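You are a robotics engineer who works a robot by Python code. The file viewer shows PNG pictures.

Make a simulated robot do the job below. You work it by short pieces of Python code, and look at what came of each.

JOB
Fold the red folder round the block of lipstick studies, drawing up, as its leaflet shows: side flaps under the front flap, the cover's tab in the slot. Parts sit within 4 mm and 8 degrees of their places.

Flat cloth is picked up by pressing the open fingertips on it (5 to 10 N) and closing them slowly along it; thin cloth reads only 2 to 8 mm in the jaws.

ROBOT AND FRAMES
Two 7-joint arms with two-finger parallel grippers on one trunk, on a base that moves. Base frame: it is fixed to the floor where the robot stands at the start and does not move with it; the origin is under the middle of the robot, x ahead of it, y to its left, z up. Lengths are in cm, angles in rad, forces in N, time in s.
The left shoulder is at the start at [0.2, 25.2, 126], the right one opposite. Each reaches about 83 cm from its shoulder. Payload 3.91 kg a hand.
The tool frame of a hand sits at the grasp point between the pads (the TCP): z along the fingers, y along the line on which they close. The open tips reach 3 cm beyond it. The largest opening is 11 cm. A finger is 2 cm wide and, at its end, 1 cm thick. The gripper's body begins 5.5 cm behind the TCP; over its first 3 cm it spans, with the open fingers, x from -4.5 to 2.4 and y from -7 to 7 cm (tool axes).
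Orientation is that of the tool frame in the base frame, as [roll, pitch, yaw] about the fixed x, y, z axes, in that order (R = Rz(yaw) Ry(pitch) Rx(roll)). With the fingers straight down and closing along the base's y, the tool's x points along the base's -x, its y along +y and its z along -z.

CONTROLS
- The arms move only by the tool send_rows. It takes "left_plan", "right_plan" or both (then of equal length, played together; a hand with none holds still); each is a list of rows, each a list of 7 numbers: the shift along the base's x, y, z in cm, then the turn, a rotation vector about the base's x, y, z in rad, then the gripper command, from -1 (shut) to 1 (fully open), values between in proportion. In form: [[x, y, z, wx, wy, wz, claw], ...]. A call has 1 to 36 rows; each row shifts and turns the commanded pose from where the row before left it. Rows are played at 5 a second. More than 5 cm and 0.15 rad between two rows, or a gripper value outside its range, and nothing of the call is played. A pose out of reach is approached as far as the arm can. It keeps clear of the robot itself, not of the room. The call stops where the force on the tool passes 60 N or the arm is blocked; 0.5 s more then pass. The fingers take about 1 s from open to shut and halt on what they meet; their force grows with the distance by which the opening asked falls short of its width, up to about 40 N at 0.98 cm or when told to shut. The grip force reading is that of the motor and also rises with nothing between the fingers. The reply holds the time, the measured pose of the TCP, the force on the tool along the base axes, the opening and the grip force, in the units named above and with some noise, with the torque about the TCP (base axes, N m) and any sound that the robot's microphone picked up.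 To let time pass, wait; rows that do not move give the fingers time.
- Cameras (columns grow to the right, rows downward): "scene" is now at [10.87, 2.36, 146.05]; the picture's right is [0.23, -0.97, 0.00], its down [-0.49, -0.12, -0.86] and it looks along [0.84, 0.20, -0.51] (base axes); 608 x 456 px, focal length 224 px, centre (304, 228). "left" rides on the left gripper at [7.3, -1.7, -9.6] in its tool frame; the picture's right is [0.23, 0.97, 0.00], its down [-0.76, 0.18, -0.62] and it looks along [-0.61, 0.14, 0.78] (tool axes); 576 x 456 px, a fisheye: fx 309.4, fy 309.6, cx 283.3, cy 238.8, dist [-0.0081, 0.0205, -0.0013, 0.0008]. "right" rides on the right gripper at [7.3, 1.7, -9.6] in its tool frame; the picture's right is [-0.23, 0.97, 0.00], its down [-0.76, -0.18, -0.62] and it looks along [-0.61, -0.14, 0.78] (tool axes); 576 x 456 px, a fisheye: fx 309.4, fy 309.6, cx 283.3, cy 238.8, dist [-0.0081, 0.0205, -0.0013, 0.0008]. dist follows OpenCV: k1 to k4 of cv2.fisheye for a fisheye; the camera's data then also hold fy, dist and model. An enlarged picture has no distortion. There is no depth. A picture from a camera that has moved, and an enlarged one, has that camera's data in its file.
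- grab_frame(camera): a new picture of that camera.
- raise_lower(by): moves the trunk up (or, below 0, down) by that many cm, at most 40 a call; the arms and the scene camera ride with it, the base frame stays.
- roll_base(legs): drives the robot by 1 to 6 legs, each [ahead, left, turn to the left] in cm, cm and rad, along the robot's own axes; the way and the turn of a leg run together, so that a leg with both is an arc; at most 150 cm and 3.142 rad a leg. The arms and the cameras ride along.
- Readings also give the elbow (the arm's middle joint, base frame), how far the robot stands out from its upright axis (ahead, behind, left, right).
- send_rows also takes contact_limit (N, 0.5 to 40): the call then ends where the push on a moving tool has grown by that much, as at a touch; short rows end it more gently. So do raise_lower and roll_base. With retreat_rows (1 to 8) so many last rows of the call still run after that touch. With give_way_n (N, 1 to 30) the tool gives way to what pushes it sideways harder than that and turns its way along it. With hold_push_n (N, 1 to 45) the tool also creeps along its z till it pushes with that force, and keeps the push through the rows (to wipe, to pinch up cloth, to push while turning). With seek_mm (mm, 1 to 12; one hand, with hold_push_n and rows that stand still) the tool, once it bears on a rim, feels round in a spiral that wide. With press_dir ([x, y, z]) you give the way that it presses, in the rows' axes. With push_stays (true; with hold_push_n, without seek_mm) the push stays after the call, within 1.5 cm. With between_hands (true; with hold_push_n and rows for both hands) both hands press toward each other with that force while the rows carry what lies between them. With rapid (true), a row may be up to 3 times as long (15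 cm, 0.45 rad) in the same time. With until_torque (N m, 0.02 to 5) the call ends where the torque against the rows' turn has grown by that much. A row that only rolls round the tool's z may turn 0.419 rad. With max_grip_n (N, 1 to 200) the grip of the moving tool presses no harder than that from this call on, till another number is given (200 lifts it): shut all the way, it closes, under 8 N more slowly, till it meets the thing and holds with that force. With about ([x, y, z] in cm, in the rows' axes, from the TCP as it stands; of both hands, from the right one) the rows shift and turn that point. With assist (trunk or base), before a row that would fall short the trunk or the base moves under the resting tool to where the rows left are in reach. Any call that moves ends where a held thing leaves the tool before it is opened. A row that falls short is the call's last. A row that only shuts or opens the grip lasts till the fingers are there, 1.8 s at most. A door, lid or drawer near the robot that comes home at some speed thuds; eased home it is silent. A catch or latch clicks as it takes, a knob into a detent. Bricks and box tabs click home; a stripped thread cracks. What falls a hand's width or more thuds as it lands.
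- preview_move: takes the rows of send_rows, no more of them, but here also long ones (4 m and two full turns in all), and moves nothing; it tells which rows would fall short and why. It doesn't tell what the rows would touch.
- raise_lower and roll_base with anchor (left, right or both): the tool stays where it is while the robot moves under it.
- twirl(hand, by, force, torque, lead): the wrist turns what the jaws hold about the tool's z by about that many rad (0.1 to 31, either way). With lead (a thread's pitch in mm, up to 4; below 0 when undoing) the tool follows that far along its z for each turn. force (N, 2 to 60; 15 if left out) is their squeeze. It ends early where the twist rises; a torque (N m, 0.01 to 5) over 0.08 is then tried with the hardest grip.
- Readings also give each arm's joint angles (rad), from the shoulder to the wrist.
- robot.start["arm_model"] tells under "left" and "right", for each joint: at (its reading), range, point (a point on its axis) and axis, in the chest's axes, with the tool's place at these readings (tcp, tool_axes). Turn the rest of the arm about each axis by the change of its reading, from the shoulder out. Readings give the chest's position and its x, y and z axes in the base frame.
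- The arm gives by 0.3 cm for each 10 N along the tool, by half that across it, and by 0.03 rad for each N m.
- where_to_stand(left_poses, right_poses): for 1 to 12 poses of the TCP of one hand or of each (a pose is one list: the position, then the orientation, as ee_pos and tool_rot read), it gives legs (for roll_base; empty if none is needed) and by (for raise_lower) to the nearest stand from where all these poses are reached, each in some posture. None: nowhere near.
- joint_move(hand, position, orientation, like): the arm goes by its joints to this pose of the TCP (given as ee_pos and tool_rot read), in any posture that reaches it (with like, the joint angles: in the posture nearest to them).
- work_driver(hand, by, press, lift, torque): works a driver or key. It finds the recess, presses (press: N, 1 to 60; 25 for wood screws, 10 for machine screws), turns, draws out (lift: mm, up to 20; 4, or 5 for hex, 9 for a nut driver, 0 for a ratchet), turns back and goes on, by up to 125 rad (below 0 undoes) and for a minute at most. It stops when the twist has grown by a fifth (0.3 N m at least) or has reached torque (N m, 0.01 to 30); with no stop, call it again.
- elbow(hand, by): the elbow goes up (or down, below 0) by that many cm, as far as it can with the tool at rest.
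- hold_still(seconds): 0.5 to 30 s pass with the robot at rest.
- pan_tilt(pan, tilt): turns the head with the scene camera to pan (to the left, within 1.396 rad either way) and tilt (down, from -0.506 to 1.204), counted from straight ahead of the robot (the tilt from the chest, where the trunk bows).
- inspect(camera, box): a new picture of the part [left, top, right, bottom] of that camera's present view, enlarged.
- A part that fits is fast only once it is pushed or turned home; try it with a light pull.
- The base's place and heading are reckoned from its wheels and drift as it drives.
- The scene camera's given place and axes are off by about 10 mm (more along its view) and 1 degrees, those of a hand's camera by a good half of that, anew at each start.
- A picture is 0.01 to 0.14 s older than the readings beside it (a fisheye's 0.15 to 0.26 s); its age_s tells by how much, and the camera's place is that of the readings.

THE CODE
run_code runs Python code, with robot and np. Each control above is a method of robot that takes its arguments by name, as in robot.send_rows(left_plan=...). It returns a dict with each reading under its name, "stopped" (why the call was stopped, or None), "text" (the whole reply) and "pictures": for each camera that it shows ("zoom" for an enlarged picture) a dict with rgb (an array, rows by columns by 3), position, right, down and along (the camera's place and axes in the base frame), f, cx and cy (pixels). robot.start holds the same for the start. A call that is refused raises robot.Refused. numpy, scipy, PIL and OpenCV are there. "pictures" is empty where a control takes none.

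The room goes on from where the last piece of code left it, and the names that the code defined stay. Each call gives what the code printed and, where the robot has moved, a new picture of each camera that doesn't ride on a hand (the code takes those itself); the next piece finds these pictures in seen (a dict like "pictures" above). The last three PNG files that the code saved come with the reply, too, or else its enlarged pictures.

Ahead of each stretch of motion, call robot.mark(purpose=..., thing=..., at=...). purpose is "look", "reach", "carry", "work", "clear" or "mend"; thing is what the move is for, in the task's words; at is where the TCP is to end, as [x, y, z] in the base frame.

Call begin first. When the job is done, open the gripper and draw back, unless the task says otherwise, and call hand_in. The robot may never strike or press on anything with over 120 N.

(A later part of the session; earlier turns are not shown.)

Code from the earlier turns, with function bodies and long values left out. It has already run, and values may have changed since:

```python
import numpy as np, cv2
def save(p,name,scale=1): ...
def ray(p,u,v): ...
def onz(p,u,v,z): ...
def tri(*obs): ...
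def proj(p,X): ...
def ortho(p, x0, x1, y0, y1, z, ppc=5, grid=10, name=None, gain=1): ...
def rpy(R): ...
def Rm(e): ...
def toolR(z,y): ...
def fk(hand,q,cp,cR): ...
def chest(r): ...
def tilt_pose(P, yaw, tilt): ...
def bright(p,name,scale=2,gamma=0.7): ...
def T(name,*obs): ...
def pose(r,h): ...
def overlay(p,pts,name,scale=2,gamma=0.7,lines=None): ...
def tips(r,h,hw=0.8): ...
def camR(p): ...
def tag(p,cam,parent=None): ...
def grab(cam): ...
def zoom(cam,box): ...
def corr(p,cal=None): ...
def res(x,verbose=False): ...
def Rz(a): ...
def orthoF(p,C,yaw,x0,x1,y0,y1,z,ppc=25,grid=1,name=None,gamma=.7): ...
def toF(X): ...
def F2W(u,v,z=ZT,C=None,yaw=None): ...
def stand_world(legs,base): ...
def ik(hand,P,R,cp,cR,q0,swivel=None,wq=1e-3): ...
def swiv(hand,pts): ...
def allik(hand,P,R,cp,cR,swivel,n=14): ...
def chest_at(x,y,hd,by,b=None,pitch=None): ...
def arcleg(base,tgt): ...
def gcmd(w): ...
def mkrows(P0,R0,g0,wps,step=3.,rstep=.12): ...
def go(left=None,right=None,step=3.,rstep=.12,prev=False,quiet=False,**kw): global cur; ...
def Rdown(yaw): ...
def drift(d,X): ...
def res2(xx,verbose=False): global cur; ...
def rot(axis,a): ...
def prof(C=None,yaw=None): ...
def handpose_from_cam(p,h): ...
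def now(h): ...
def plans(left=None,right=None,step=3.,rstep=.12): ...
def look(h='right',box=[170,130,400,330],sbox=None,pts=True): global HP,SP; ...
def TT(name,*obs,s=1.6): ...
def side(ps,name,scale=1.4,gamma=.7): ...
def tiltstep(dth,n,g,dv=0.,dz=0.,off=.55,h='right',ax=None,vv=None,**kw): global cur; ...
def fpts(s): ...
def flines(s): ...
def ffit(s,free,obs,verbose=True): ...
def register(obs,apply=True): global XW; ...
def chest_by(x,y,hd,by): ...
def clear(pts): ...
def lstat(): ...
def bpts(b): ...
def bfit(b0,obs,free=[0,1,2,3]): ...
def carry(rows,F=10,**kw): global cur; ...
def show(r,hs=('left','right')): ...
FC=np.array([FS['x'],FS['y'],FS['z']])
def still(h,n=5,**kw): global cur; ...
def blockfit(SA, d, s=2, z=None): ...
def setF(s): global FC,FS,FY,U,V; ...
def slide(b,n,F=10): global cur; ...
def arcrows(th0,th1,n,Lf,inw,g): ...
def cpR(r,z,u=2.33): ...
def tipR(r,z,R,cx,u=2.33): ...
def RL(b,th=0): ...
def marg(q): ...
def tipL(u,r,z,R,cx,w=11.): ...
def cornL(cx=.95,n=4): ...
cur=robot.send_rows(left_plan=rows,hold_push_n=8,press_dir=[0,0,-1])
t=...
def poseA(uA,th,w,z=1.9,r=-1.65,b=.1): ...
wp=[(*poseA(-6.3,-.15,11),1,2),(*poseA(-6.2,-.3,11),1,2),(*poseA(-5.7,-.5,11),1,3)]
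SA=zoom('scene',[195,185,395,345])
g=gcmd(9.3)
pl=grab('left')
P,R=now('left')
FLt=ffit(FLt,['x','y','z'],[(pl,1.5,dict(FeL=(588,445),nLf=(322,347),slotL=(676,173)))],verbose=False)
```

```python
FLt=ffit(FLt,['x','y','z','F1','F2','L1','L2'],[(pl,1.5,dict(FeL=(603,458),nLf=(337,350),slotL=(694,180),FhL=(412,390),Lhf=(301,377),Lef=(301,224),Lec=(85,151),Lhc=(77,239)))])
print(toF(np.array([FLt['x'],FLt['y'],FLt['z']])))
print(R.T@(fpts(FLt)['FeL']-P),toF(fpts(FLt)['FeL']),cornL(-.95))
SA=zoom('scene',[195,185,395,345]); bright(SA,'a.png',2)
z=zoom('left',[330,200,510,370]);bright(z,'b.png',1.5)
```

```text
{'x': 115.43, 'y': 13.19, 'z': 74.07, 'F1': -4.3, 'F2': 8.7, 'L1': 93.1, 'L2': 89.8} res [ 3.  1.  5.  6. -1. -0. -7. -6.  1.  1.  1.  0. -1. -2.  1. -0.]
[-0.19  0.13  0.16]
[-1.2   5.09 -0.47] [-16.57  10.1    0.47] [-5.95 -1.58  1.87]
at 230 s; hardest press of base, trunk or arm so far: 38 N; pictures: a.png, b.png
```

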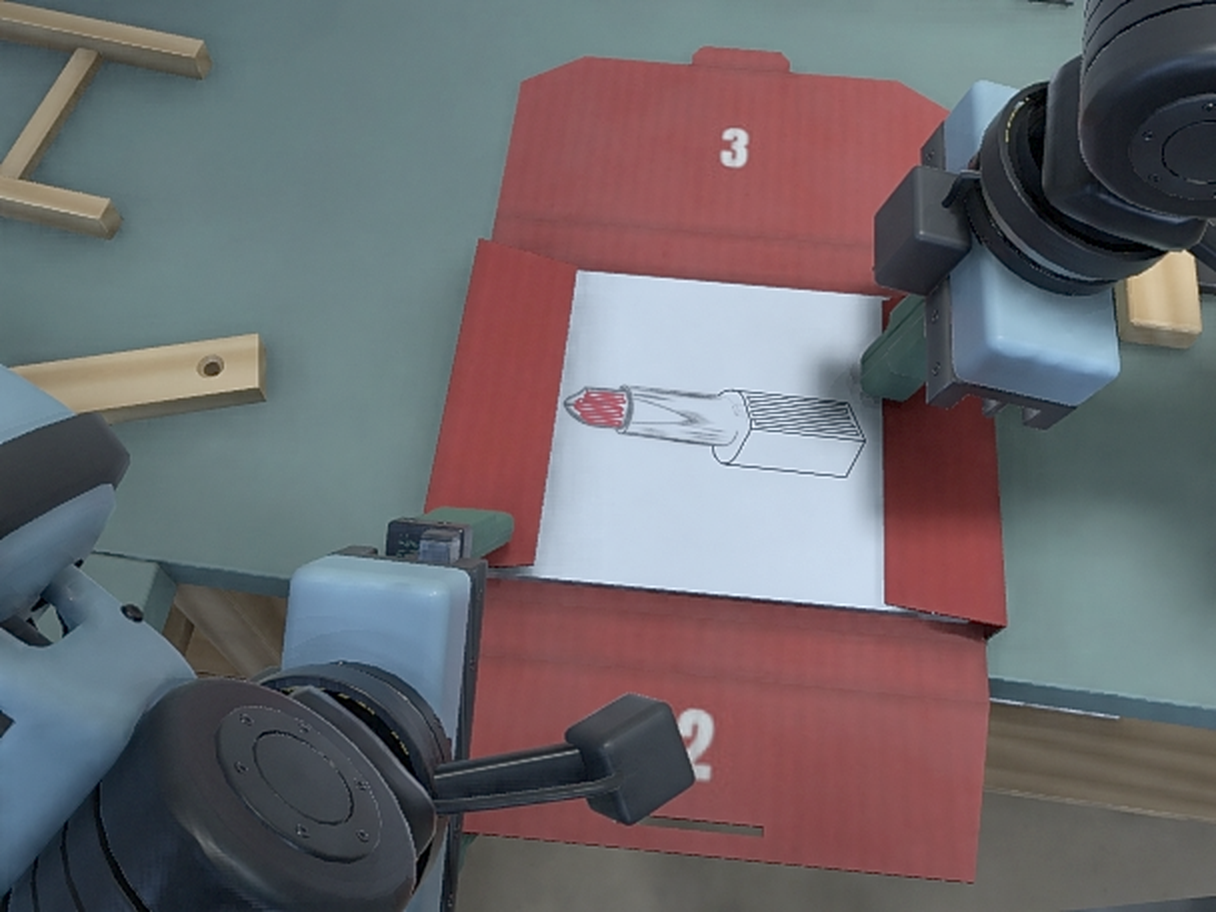

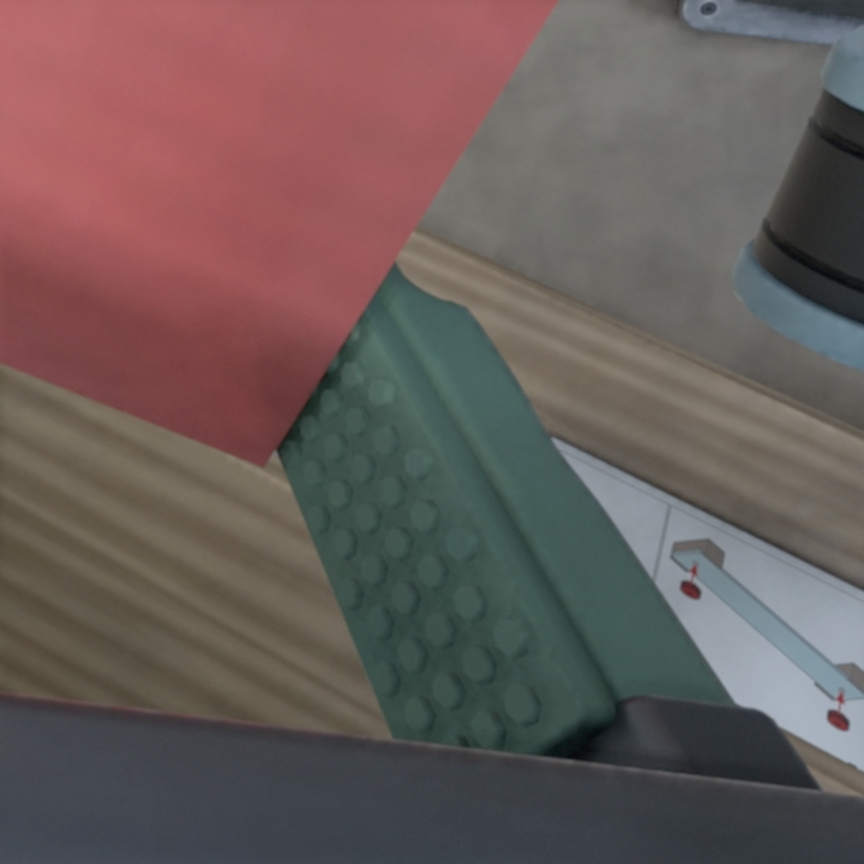

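```python
def stick(th,w=9.8,s=3.4,zA=1.87):
    zE=zA+w*np.sin(th)+s*np.cos(th);uE=-7.68-np.sqrt(8.68**2-zE**2);return uE+w*np.cos(th)-s*np.sin(th)+.15
g=gcmd(8.9)
wp=[(*poseA(stick(th),th,9.65),g,1) for th in (-.46,-.4,-.33,-.26,-.19,-.12,-.06)]
go(left=wp,max_grip_n=3.5);show(cur,['right']);lstat();print(cornL(-.95))
SA=zoom('scene',[195,185,395,345]); bright(SA,'a.png',2)
pl=grab('left'); bright(pl,'c.png',1.5)
```

```text
t 231.4 stopped None base [109.3, 56.23, -1.298] chest [110.95, 50.86, 110.09] 0.529
  left [122.88  23.84  78.9 ] [-3.089, -0.101, -3.06] F [0.7, 4.6, 1.6] T [-0.02, -0.01, -0.07] w 8.94 g 3.0 elb [152.71, 27.08, 111.01] q [ 2.2   0.34 -2.05  2.19 -1.84  1.06  0.14]
t 231.4 stopped None base [109.3, 56.23, -1.298] chest [110.95, 50.86, 110.09] 0.529
  right [107.81   9.66  78.36] [-3.132, 0.267, -3.049] F [-1.1, -0.1, 27.5] T [-0.02, 0.07, -0.01] w 0.02 g 31.1 elb [72.67, 13.24, 101.08] q [ 1.78  0.8  -1.58  2.04  1.29 -1.19 -0.14]
   left swivel 0.32 clear 16.1  right swivel -0.05
[-5.36 -1.77  1.76]
at 231 s; hardest press of base, trunk or arm so far: 38 N; pictures: scene, a.png, c.png
```

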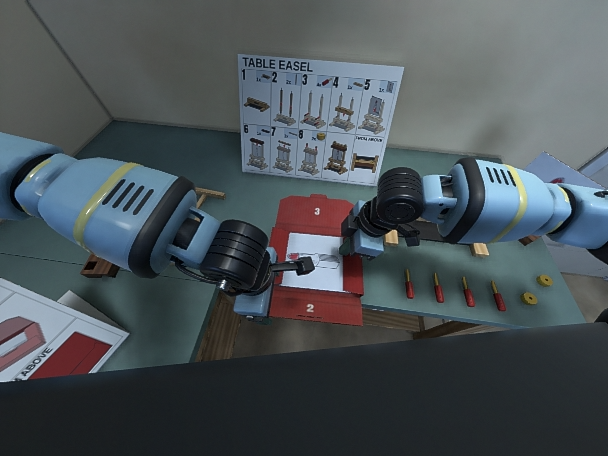

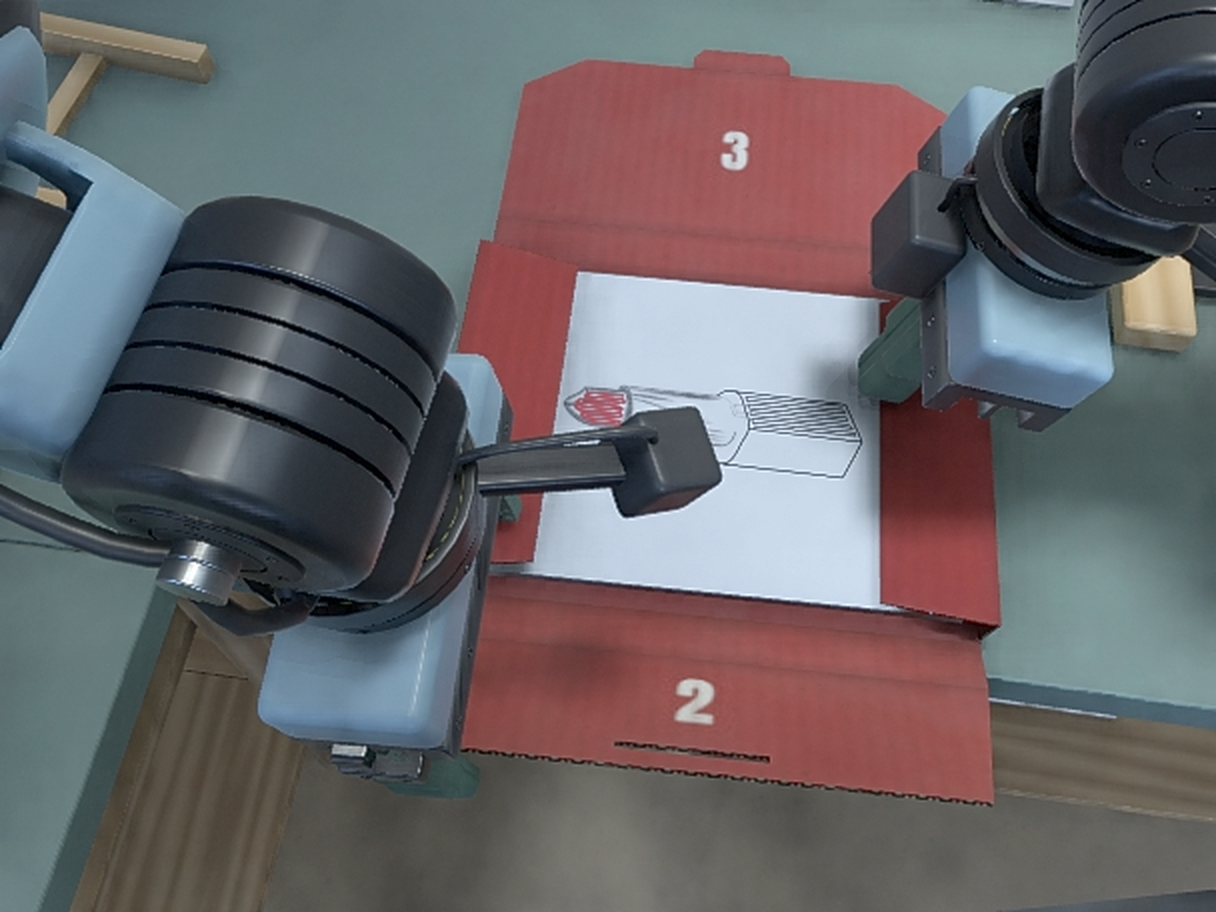

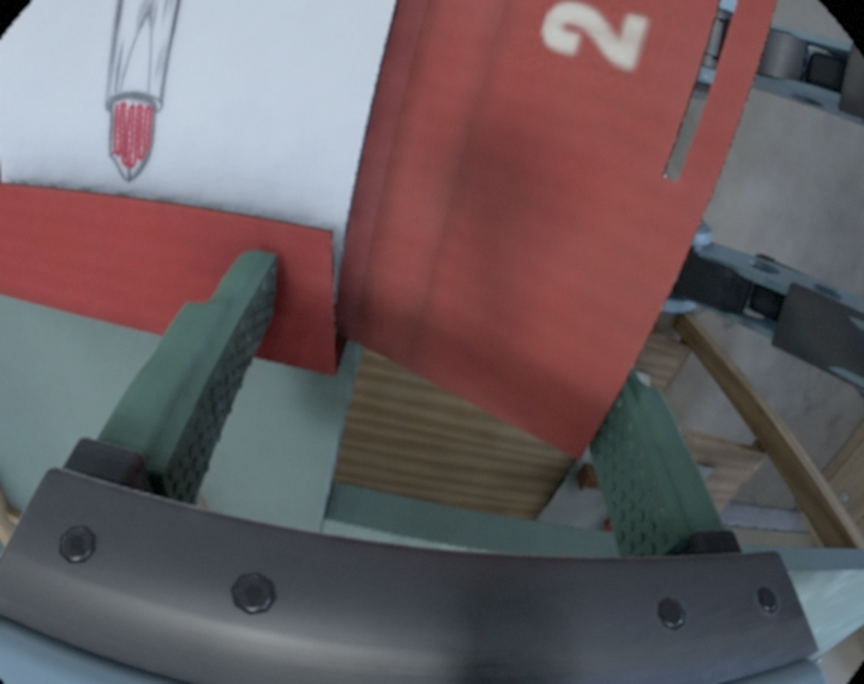

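```python
t['F1']=.3;t['F2']=.3;t['L1']=1.5;t['L2']=1.65
t=ffit(t,['x','y','yaw','F1','F2','L1','L2'],[(SA,2,dict(Lef=(533,562),Lec=(578,263),Lhc=(481,241),FeR=(992,802),FhR=(986,680),slotL=(615,743),slotR=(769,760),CsL=(525,85),CeL=(588,61),CeR=(897,87),TrL=(695,67),TrR=(790,75)))])
FLt['yaw']=t['yaw']
FLt=ffit(FLt,['x','y','z','F1','F2','L1','L2'],[(pl,1.5,dict(FeL=(580,457),nLf=(349,339),slotL=(671,178),FhL=(411,370),Lhf=(337,374),Lef=(333,231)))])
P,R=now('left');print(R.T@(fpts(FLt)['FeL']-P),toF(fpts(FLt)['FeL']),toF(fpts(t)['FeL']))
z=zoom('scene',[335,275,375,330]);bright(z,'b.png',1.5)
```

```text
{'x': 115.37, 'y': 12.74, 'yaw': -85.2, 'F1': 30.2, 'F2': 6.8, 'L1': 89.1, 'L2': 96.4} res [-0. -3. -0.  2.  1. -4. -1.  2.  4.  1.  1. -1. -1. -2. -2.  0. -2. -0.  1. -0. -2.  3.  0.  3.]
{'x': 115.31, 'y': 13.18, 'z': 73.8, 'F1': 22.3, 'F2': 19.1, 'L1': 90.9, 'L2': 90.5} res [ 3.  1.  1.  3. -2. -2. -2. -2.  1. -0.  1.  1.]
[-1.37  4.47 -0.38] [-14.76  10.08   4.99] [-14.48  10.1    5.02]
at 231 s; hardest press of base, trunk or arm so far: 38 N; pictures: b.png
```

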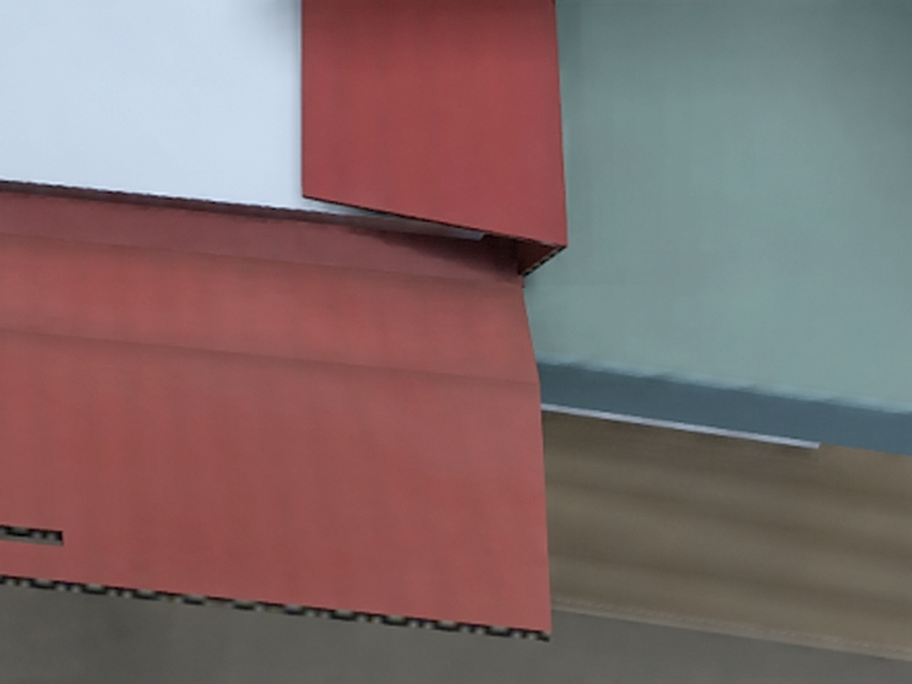

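```python
def stick(th,w=8.95,s=3.4,zA=2.15):
    zE=zA+w*np.sin(th)+s*np.cos(th);uE=-7.68+.3-np.sqrt(8.7**2-zE**2);return uE+w*np.cos(th)-s*np.sin(th)
print([round(stick(a),2) for a in (-.06,.05,.15,.25,.3)])
g=gcmd(8.45)
wp=[(*poseA(stick(th),th,8.9,z=1.85),g,1) for th in (0,.06,.12,.18,.23,.27,.3)]
go(left=wp,max_grip_n=2.5);show(cur,['right']);lstat();print(cornL(-.95))
SA=zoom('scene',[195,185,395,345]); bright(SA,'a.png',2)
pl=grab('left'); bright(pl,'c.png',1.5)
```

```text
[np.float64(-5.36), np.float64(-4.92), np.float64(-4.4), np.float64(-3.68), np.float64(-3.15)]
t 233.1 stopped None base [109.3, 56.23, -1.298] chest [110.93, 50.83, 110.09] 0.529
  left [123.29  20.1   80.31] [2.84, -0.091, -3.013] F [-1.7, 3.1, 2.1] T [-0.01, 0.03, 0.0] w 8.49 g 0.3 elb [151.75, 26.59, 108.98] q [ 2.14  0.32 -1.94  1.83 -1.29  1.21 -0.33]
t 233.1 stopped None base [109.3, 56.23, -1.298] chest [110.93, 50.83, 110.09] 0.529
  right [107.82   9.65  78.36] [-3.132, 0.267, -3.049] F [-0.7, -0.3, 27.0] T [0.01, 0.04, -0.03] w 0.02 g 30.6 elb [72.67, 13.24, 101.08] q [ 1.78  0.8  -1.58  2.04  1.29 -1.19 -0.14]
   left swivel 0.26 clear 15.8  right swivel -0.05
[-3.07 -1.72  2.06]
at 233 s; hardest press of base, trunk or arm so far: 38 N; pictures: scene, a.png, c.png
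```

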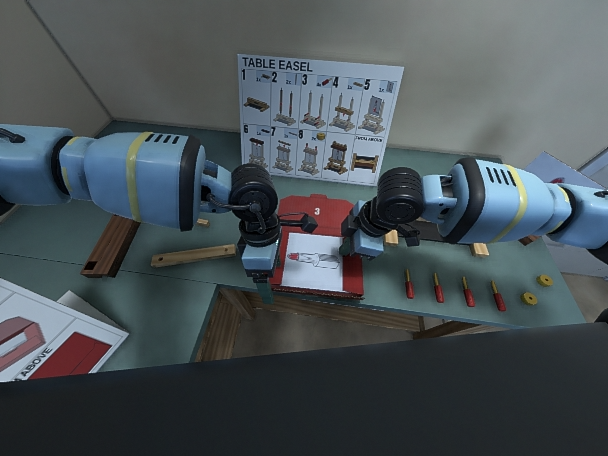

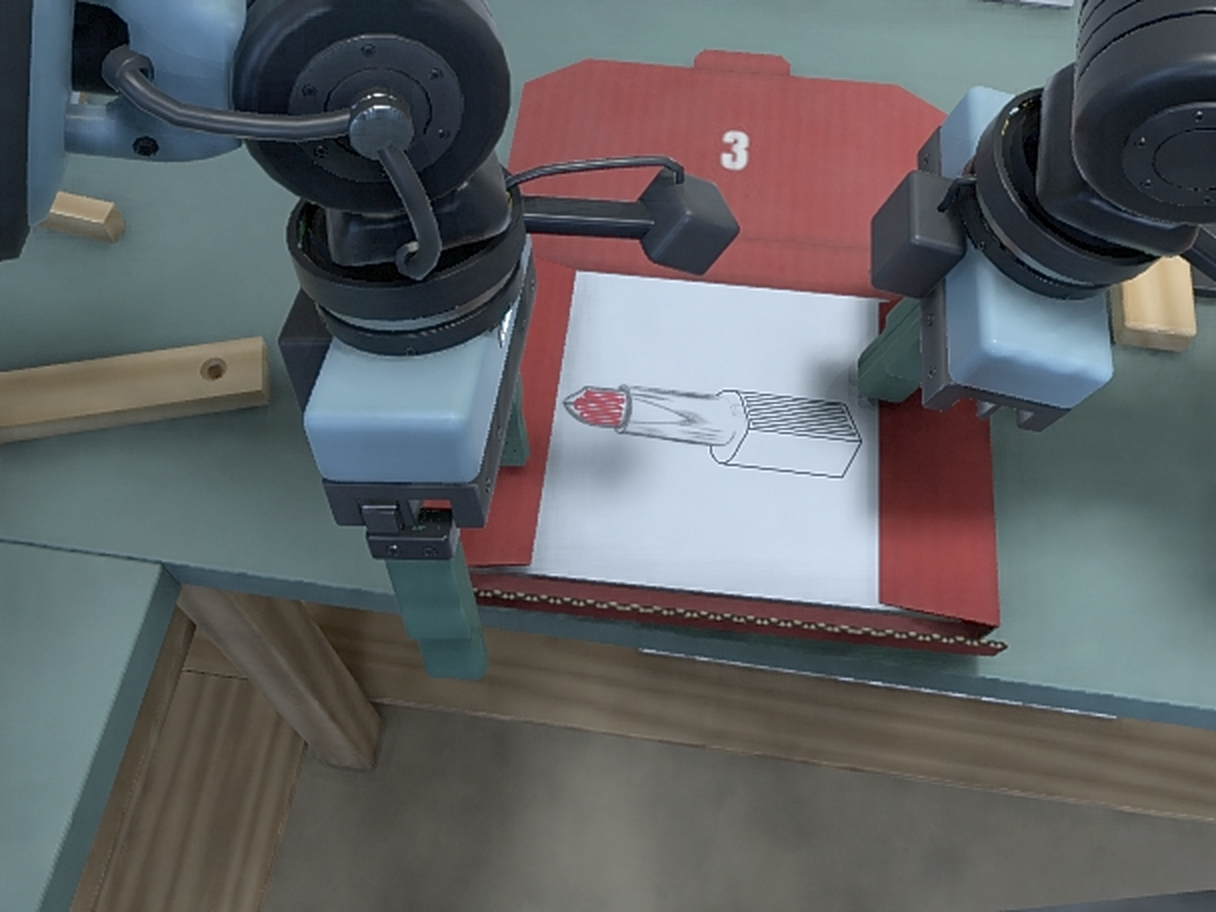

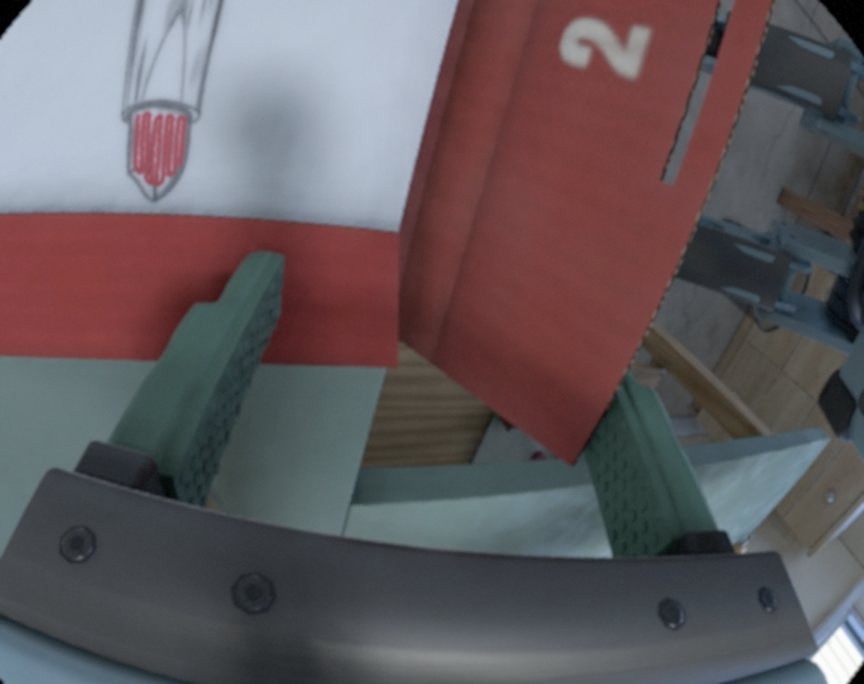

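```python
g=gcmd(8.45)
wp=[(*poseA(uA+.18,th,8.5,z=1.95),g,n) for uA,th,n in ((-2.3,.37,2),(-1.3,.42,2),(.17,.45,3),(1.5,.45,3))]
go(left=wp,prev=True)
go(left=wp,max_grip_n=200,contact_limit=8);show(cur,['right']);lstat();print(cornL(-.95))
SA=zoom('scene',[195,185,395,345]); bright(SA,'a.png',2)
pl=grab('left'); bright(pl,'c.png',1.5)
pr=grab('right'); bright(pr,'b.png',1.5)
```

```text
every row is in reach
t 234.9 stopped stopped in row 6 (left hand): the force on the tool changed by as much as was asked; the commanded pose now lies on the row's line, as far along as the tool got base [109.3, 56.22, -1.298] chest [110.94, 50.81, 110.09] 0.529
  left [123.48  18.06  80.65] [2.716, -0.097, -3.016] F [-0.9, -0.5, 4.0] T [-0.12, 0.0, -0.01] w 8.53 g 1.2 elb [150.57, 25.92, 107.96] q [ 2.09  0.28 -1.9   1.65 -1.16  1.33 -0.49]
t 234.9 stopped stopped in row 6 (left hand): the force on the tool changed by as much as was asked; the commanded pose now lies on the row's line, as far along as the tool got base [109.3, 56.22, -1.298] chest [110.94, 50.81, 110.09] 0.529
  right [107.77   9.68  78.38] [-3.132, 0.269, -3.049] F [0.8, -0.6, 26.6] T [0.03, 0.02, 0.01] w 0.02 g 31.0 elb [72.67, 13.24, 101.08] q [ 1.78  0.8  -1.58  2.04  1.29 -1.19 -0.14]
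   left swivel 0.23 clear 16.1  right swivel -0.05
[-1.5  -1.65  1.88]
at 235 s; hardest press of base, trunk or arm so far: 38 N; pictures: scene, a.png, c.png, b.png
```

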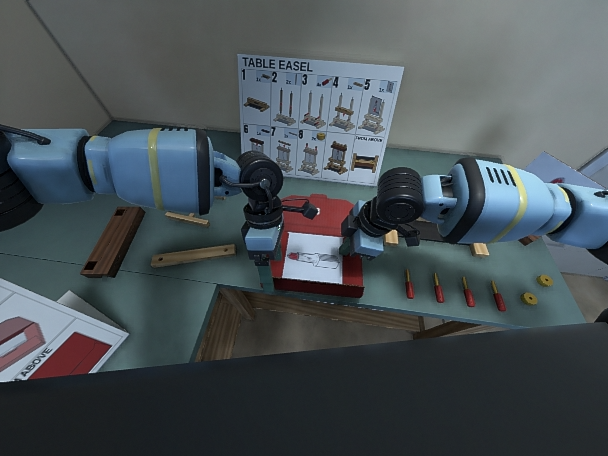

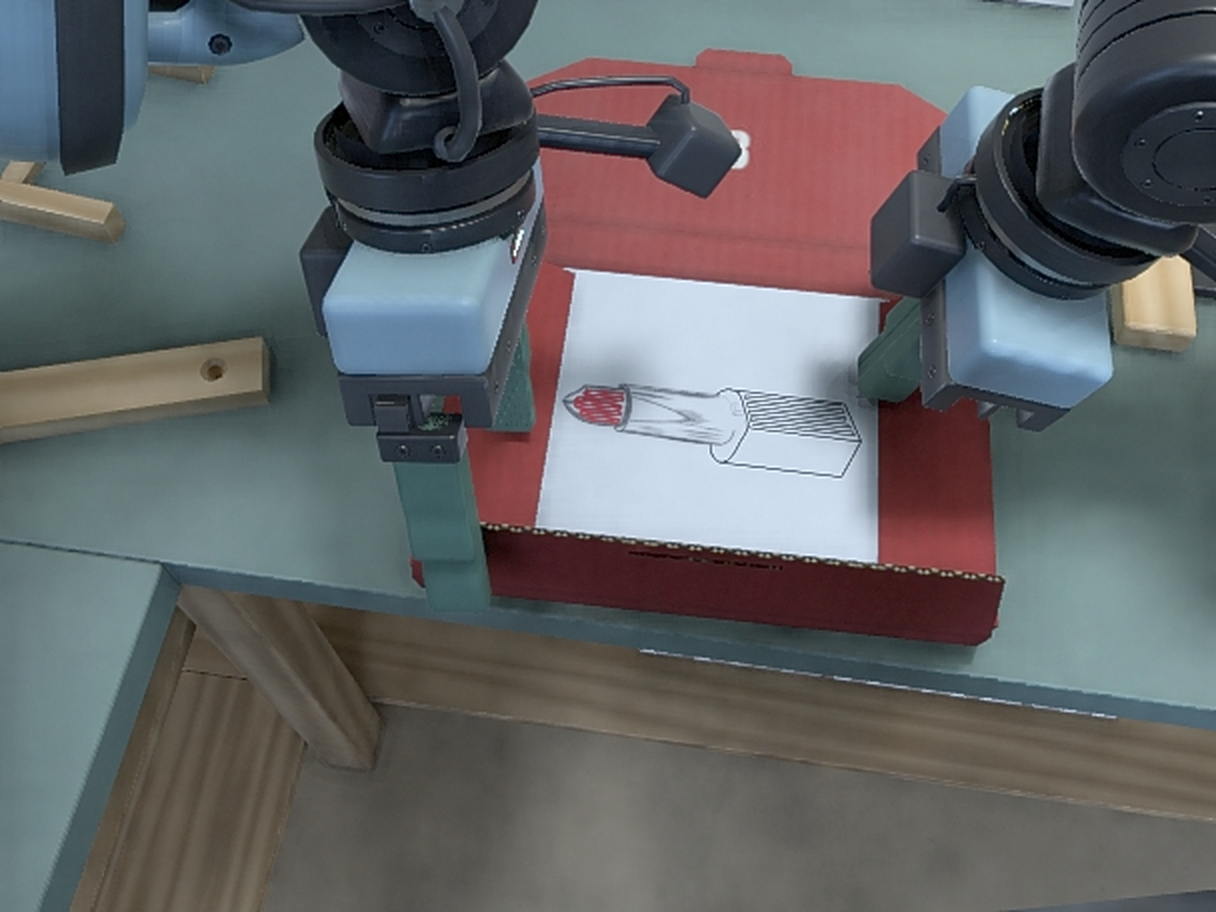

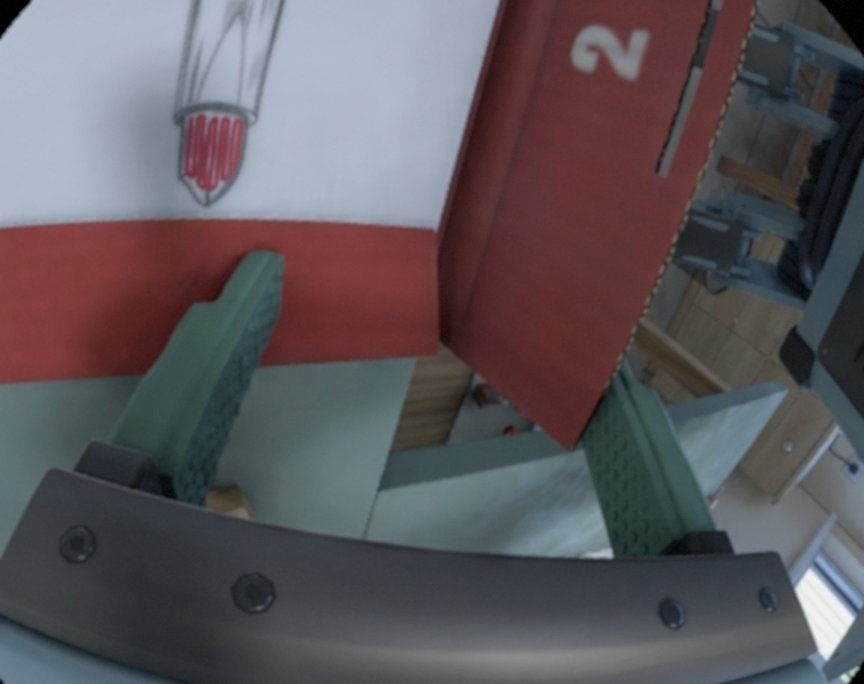

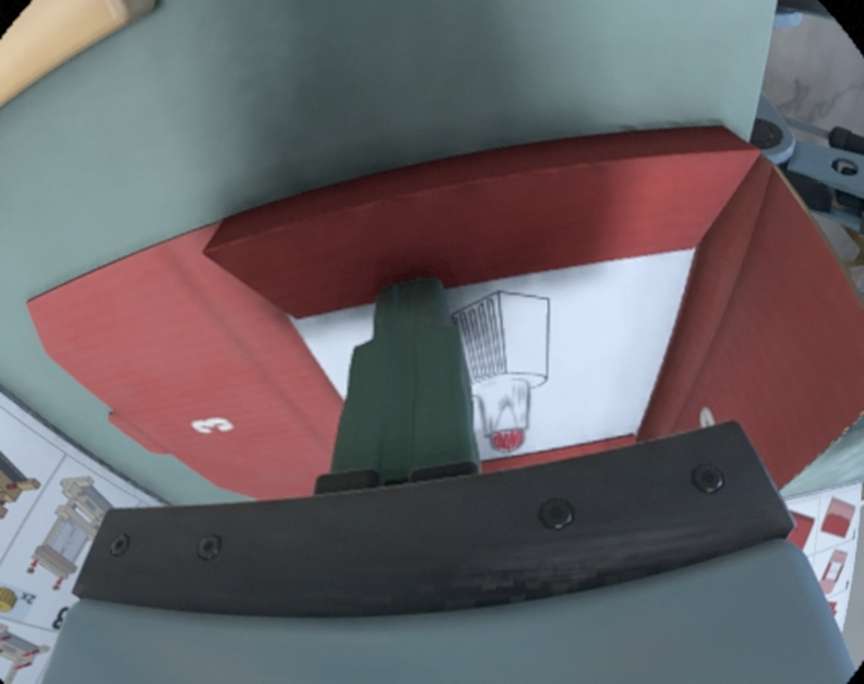

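```python
t['F1']=1.4;t['F2']=.15
t=ffit(t,['x','y','yaw','F1','F2'],[(SA,2,dict(FeR=(1003,579),nRf=(976,645),CeL=(590,59),CeR=(898,87),TrL=(697,66),TrR=(792,75)))])
FLt['yaw']=t['yaw'];FLt['F1']=1.4;FLt['F2']=.15
FLt=ffit(FLt,['x','y','z','F1','F2','L1','L2'],[(pl,1.5,dict(FeL=(570,450),slotL=(661,176),FhL=(449,349),Lhf=(439,354),Lef=(437,231)))])
P,R=now('left');print(R.T@(fpts(FLt)['FeL']-P),toF(fpts(FLt)['FeL']),toF(fpts(t)['FeL']))
wp=[(*poseA(uA+.18,th,8.5,z=z),g,n) for uA,th,z,n in ((-1.0,.42,2.35,1),(.25,.42,2.35,2),(1.5,.42,2.35,3))]
go(left=wp,contact_limit=8);show(cur,['right']);lstat();print(cornL(-.95))
SA=zoom('scene',[195,185,395,345]); bright(SA,'a.png',2)
pl=grab('left'); bright(pl,'c.png',1.5)
pr=grab('right'); bright(pr,'b.png',1.5)
```

```text
{'x': 115.48, 'y': 12.73, 'yaw': -85.9, 'F1': 85.7, 'F2': -0.0} res [-2.  0.  1. -5. -1.  0.  3.  1. -1.  3.  1.  3.]
{'x': 115.42, 'y': 13.52, 'z': 73.66, 'F1': 86.1, 'F2': 2.2, 'L1': 84.7, 'L2': 109.7} res [ 2. -0. -2. -2.  1.  4.  0. -1. -0.  1.]
[-1.45  4.25 -0.03] [-8.34 10.27  8.47] [-7.86 10.27  8.7 ]
t 236.7 stopped None base [109.3, 56.24, -1.298] chest [110.94, 50.84, 110.09] 0.529
  left [123.85  15.05  80.91] [2.706, -0.082, -3.01] F [-0.6, 3.7, -0.2] T [0.0, -0.02, -0.05] w 8.55 g 0.8 elb [149.18, 25.34, 107.61] q [ 2.08  0.23 -1.88  1.5  -1.13  1.4  -0.56]
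t 236.7 stopped None base [109.3, 56.24, -1.298] chest [110.94, 50.84, 110.09] 0.529
  right [107.77   9.68  78.38] [-3.13, 0.269, -3.049] F [0.1, -1.0, 25.6] T [-0.04, 0.03, -0.04] w 0.02 g 31.1 elb [72.67, 13.24, 101.08] q [ 1.78  0.8  -1.58  2.04  1.29 -1.19 -0.14]
   left swivel 0.23 clear 17.5  right swivel -0.05
[ 1.52 -1.66  2.1 ]
at 237 s; hardest press of base, trunk or arm so far: 38 N; pictures: scene, a.png, c.png, b.png
```

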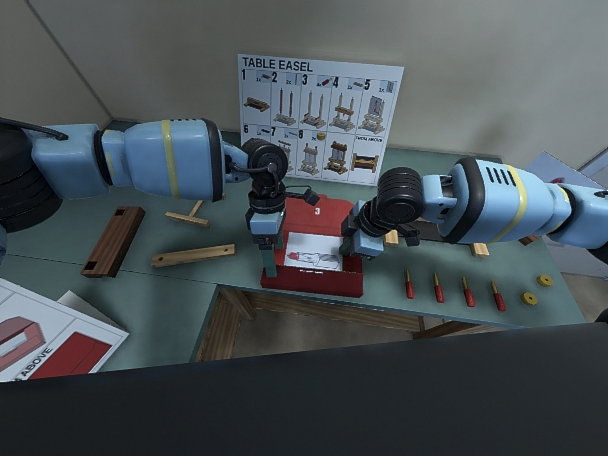

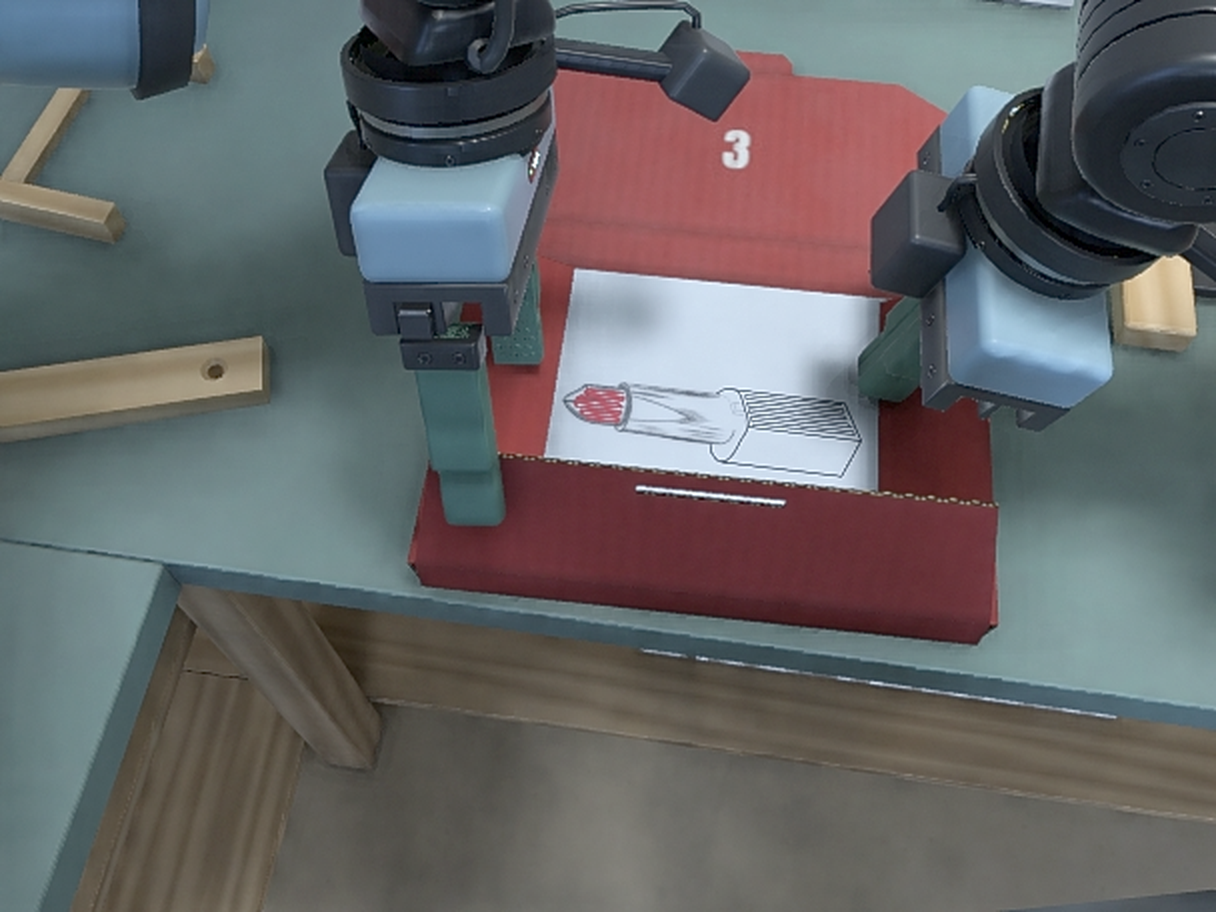

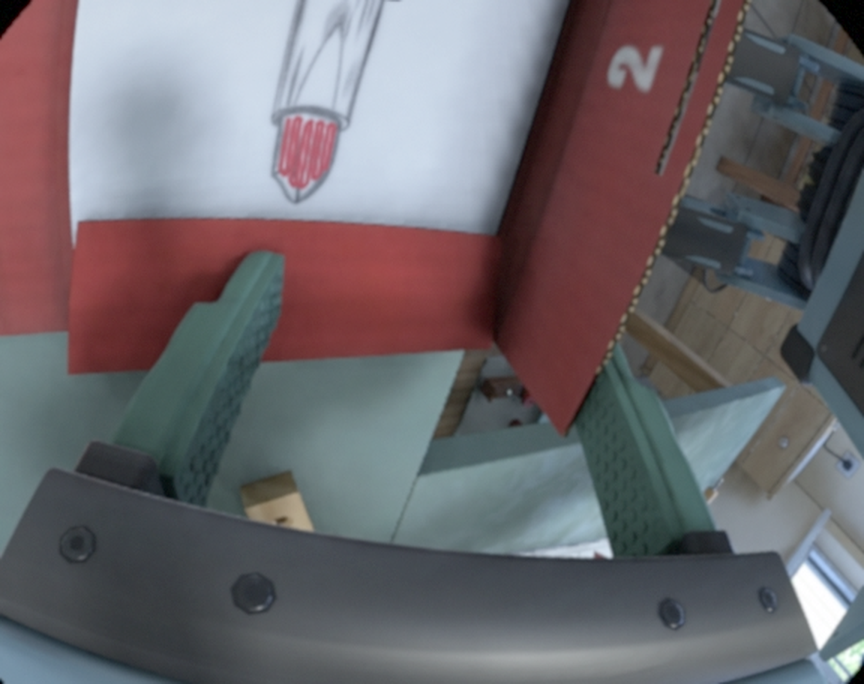

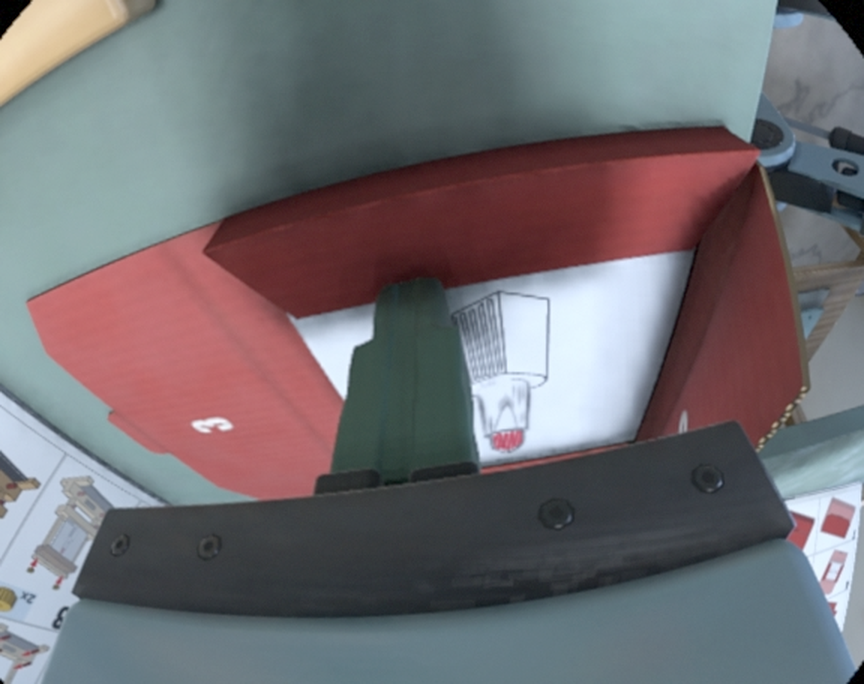

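```python
t['F1']=1.6;t['F2']=.3
t=ffit(t,['x','y','yaw','F1','F2'],[(SA,2,dict(FeR=(997,506),nRf=(976,644),nLf=(421,584),FhR=(992,628),FhL=(413,566),slotL=(637,489),slotR=(785,503),CeR=(898,87),TrR=(792,75)))])
FLt['yaw']=t['yaw'];FLt['F1']=1.6;FLt['F2']=.3
FLt=ffit(FLt,['x','y','z','F1','F2','L1','L2'],[(pl,1.5,dict(FeL=(564,433),slotL=(660,173),FhL=(496,343),Lhf=(494,348),Lef=(497,236),Lec=(79,222),Lhc=(68,373)))])
o=fpts(FLt)
P,R=now('left');print(R.T@(o['FeL']-P),toF(o['FeL']),toF(o['FhL']),toF(o['Lhf']),toF(o['Lhc']))
print('B tip',toF(P+R@[-.95,4.27,3]),'A tip',toF(P+R@[-.95,-4.27,3]))
z=zoom('scene',[345,275,372,302]);bright(z,'b.png',1.5)
```

```text
{'x': 115.42, 'y': 12.84, 'yaw': -85.5, 'F1': 86.1, 'F2': 26.0} res [ 1. -2.  3. -3. -2. -2.  0. -1. -2.  0.  0.  1. -2.  1.  2.  2. -1.  5.]
{'x': 115.37, 'y': 12.86, 'z': 73.86, 'F1': 90.3, 'F2': 18.7, 'L1': 81.8, 'L2': 108.2} res [ 1.  3. -0. -3.  1.  2. -5. -1.  0.  1.  1. -1.  1. -1.]
[-1.41  4.11  0.39] [-5.33 10.08  8.32] [-7.39 11.21  2.3 ] [-7.35 11.54  1.93] [ 7.91 11.34  1.93]
B tip [-6.54  9.37  6.07] A tip [1.22 9.38 2.5 ]
at 237 s; hardest press of base, trunk or arm so far: 38 N; pictures: b.png
```

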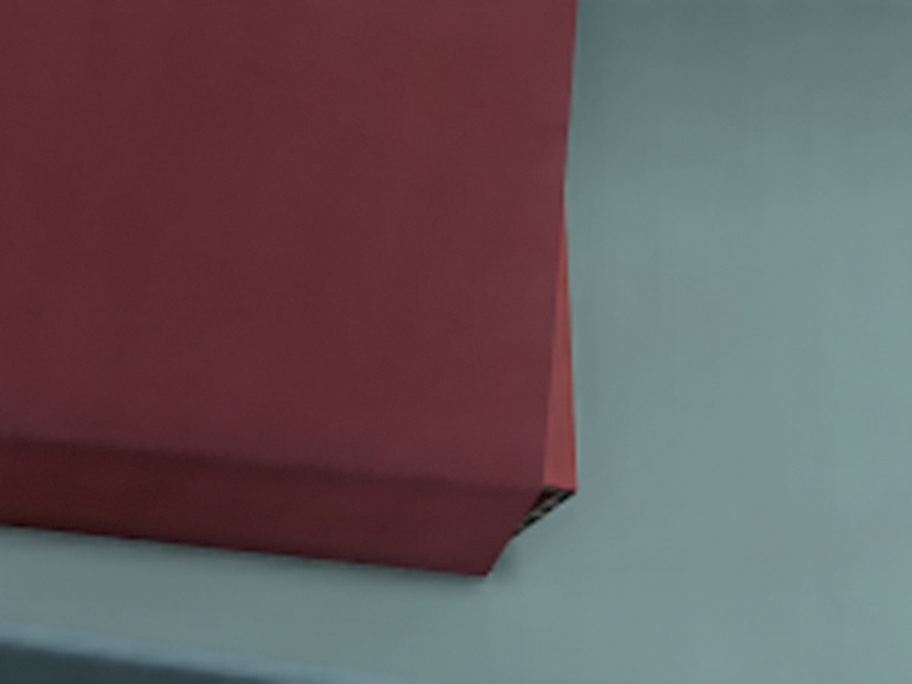

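```python
def poseB(u,v,z,th,w,b=.1,dy=0.):
    R=RL(b,th);return F2W(u,v,FC[2]+z)-R@np.array([-.95,w/2+dy,3.]),R
wp=[(*poseB(u,9.37,z,th,8.5),g,n) for u,z,th,n in ((-5.5,5.77,.37,2),(-4.58,4.91,.275,3),(-4.0,3.8,.16,3),(-3.85,2.95,.07,2))]
for a in wp: print(toF(a[0]+a[1]@[-.95,-4.25,3]))
robot.mark(purpose='work',thing='front flap',at=list(map(float,wp[-1][0])))
go(left=wp,contact_limit=9);show(cur,['right']);lstat();print(cornL(-.95))
SA=zoom('scene',[195,185,395,345]); bright(SA,'a.png',2)
pl=grab('left'); bright(pl,'c.png',1.5)
pr=grab('right'); bright(pr,'b.png',1.5)
```

```text
[2.43 9.36 2.7 ]
[3.6  9.36 2.6 ]
[4.39 9.36 2.45]
[4.63 9.36 2.36]
t 239.1 stopped None base [109.3, 56.23, -1.298] chest [111.01, 50.87, 110.18] 0.529
  left [124.02  12.99  79.86] [3.069, -0.101, -3.043] F [-1.0, 0.0, 3.1] T [0.1, 0.06, 0.06] w 8.49 g 0.1 elb [150.83, 26.09, 110.05] q [ 2.15  0.28 -1.96  1.71 -1.46  1.13 -0.37]
t 239.1 stopped None base [109.3, 56.23, -1.298] chest [111.01, 50.87, 110.18] 0.529
  right [107.77   9.67  78.38] [-3.13, 0.269, -3.049] F [1.0, 0.8, 27.0] T [-0.02, 0.01, -0.03] w 0.02 g 30.6 elb [72.47, 13.5, 100.95] q [ 1.78  0.8  -1.58  2.04  1.28 -1.19 -0.14]
   left swivel 0.30 clear 17.0  right swivel -0.05
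[ 5.11 -1.71  2.21]
at 239 s; hardest press of base, trunk or arm so far: 38 N; pictures: scene, a.png, c.png, b.png
```

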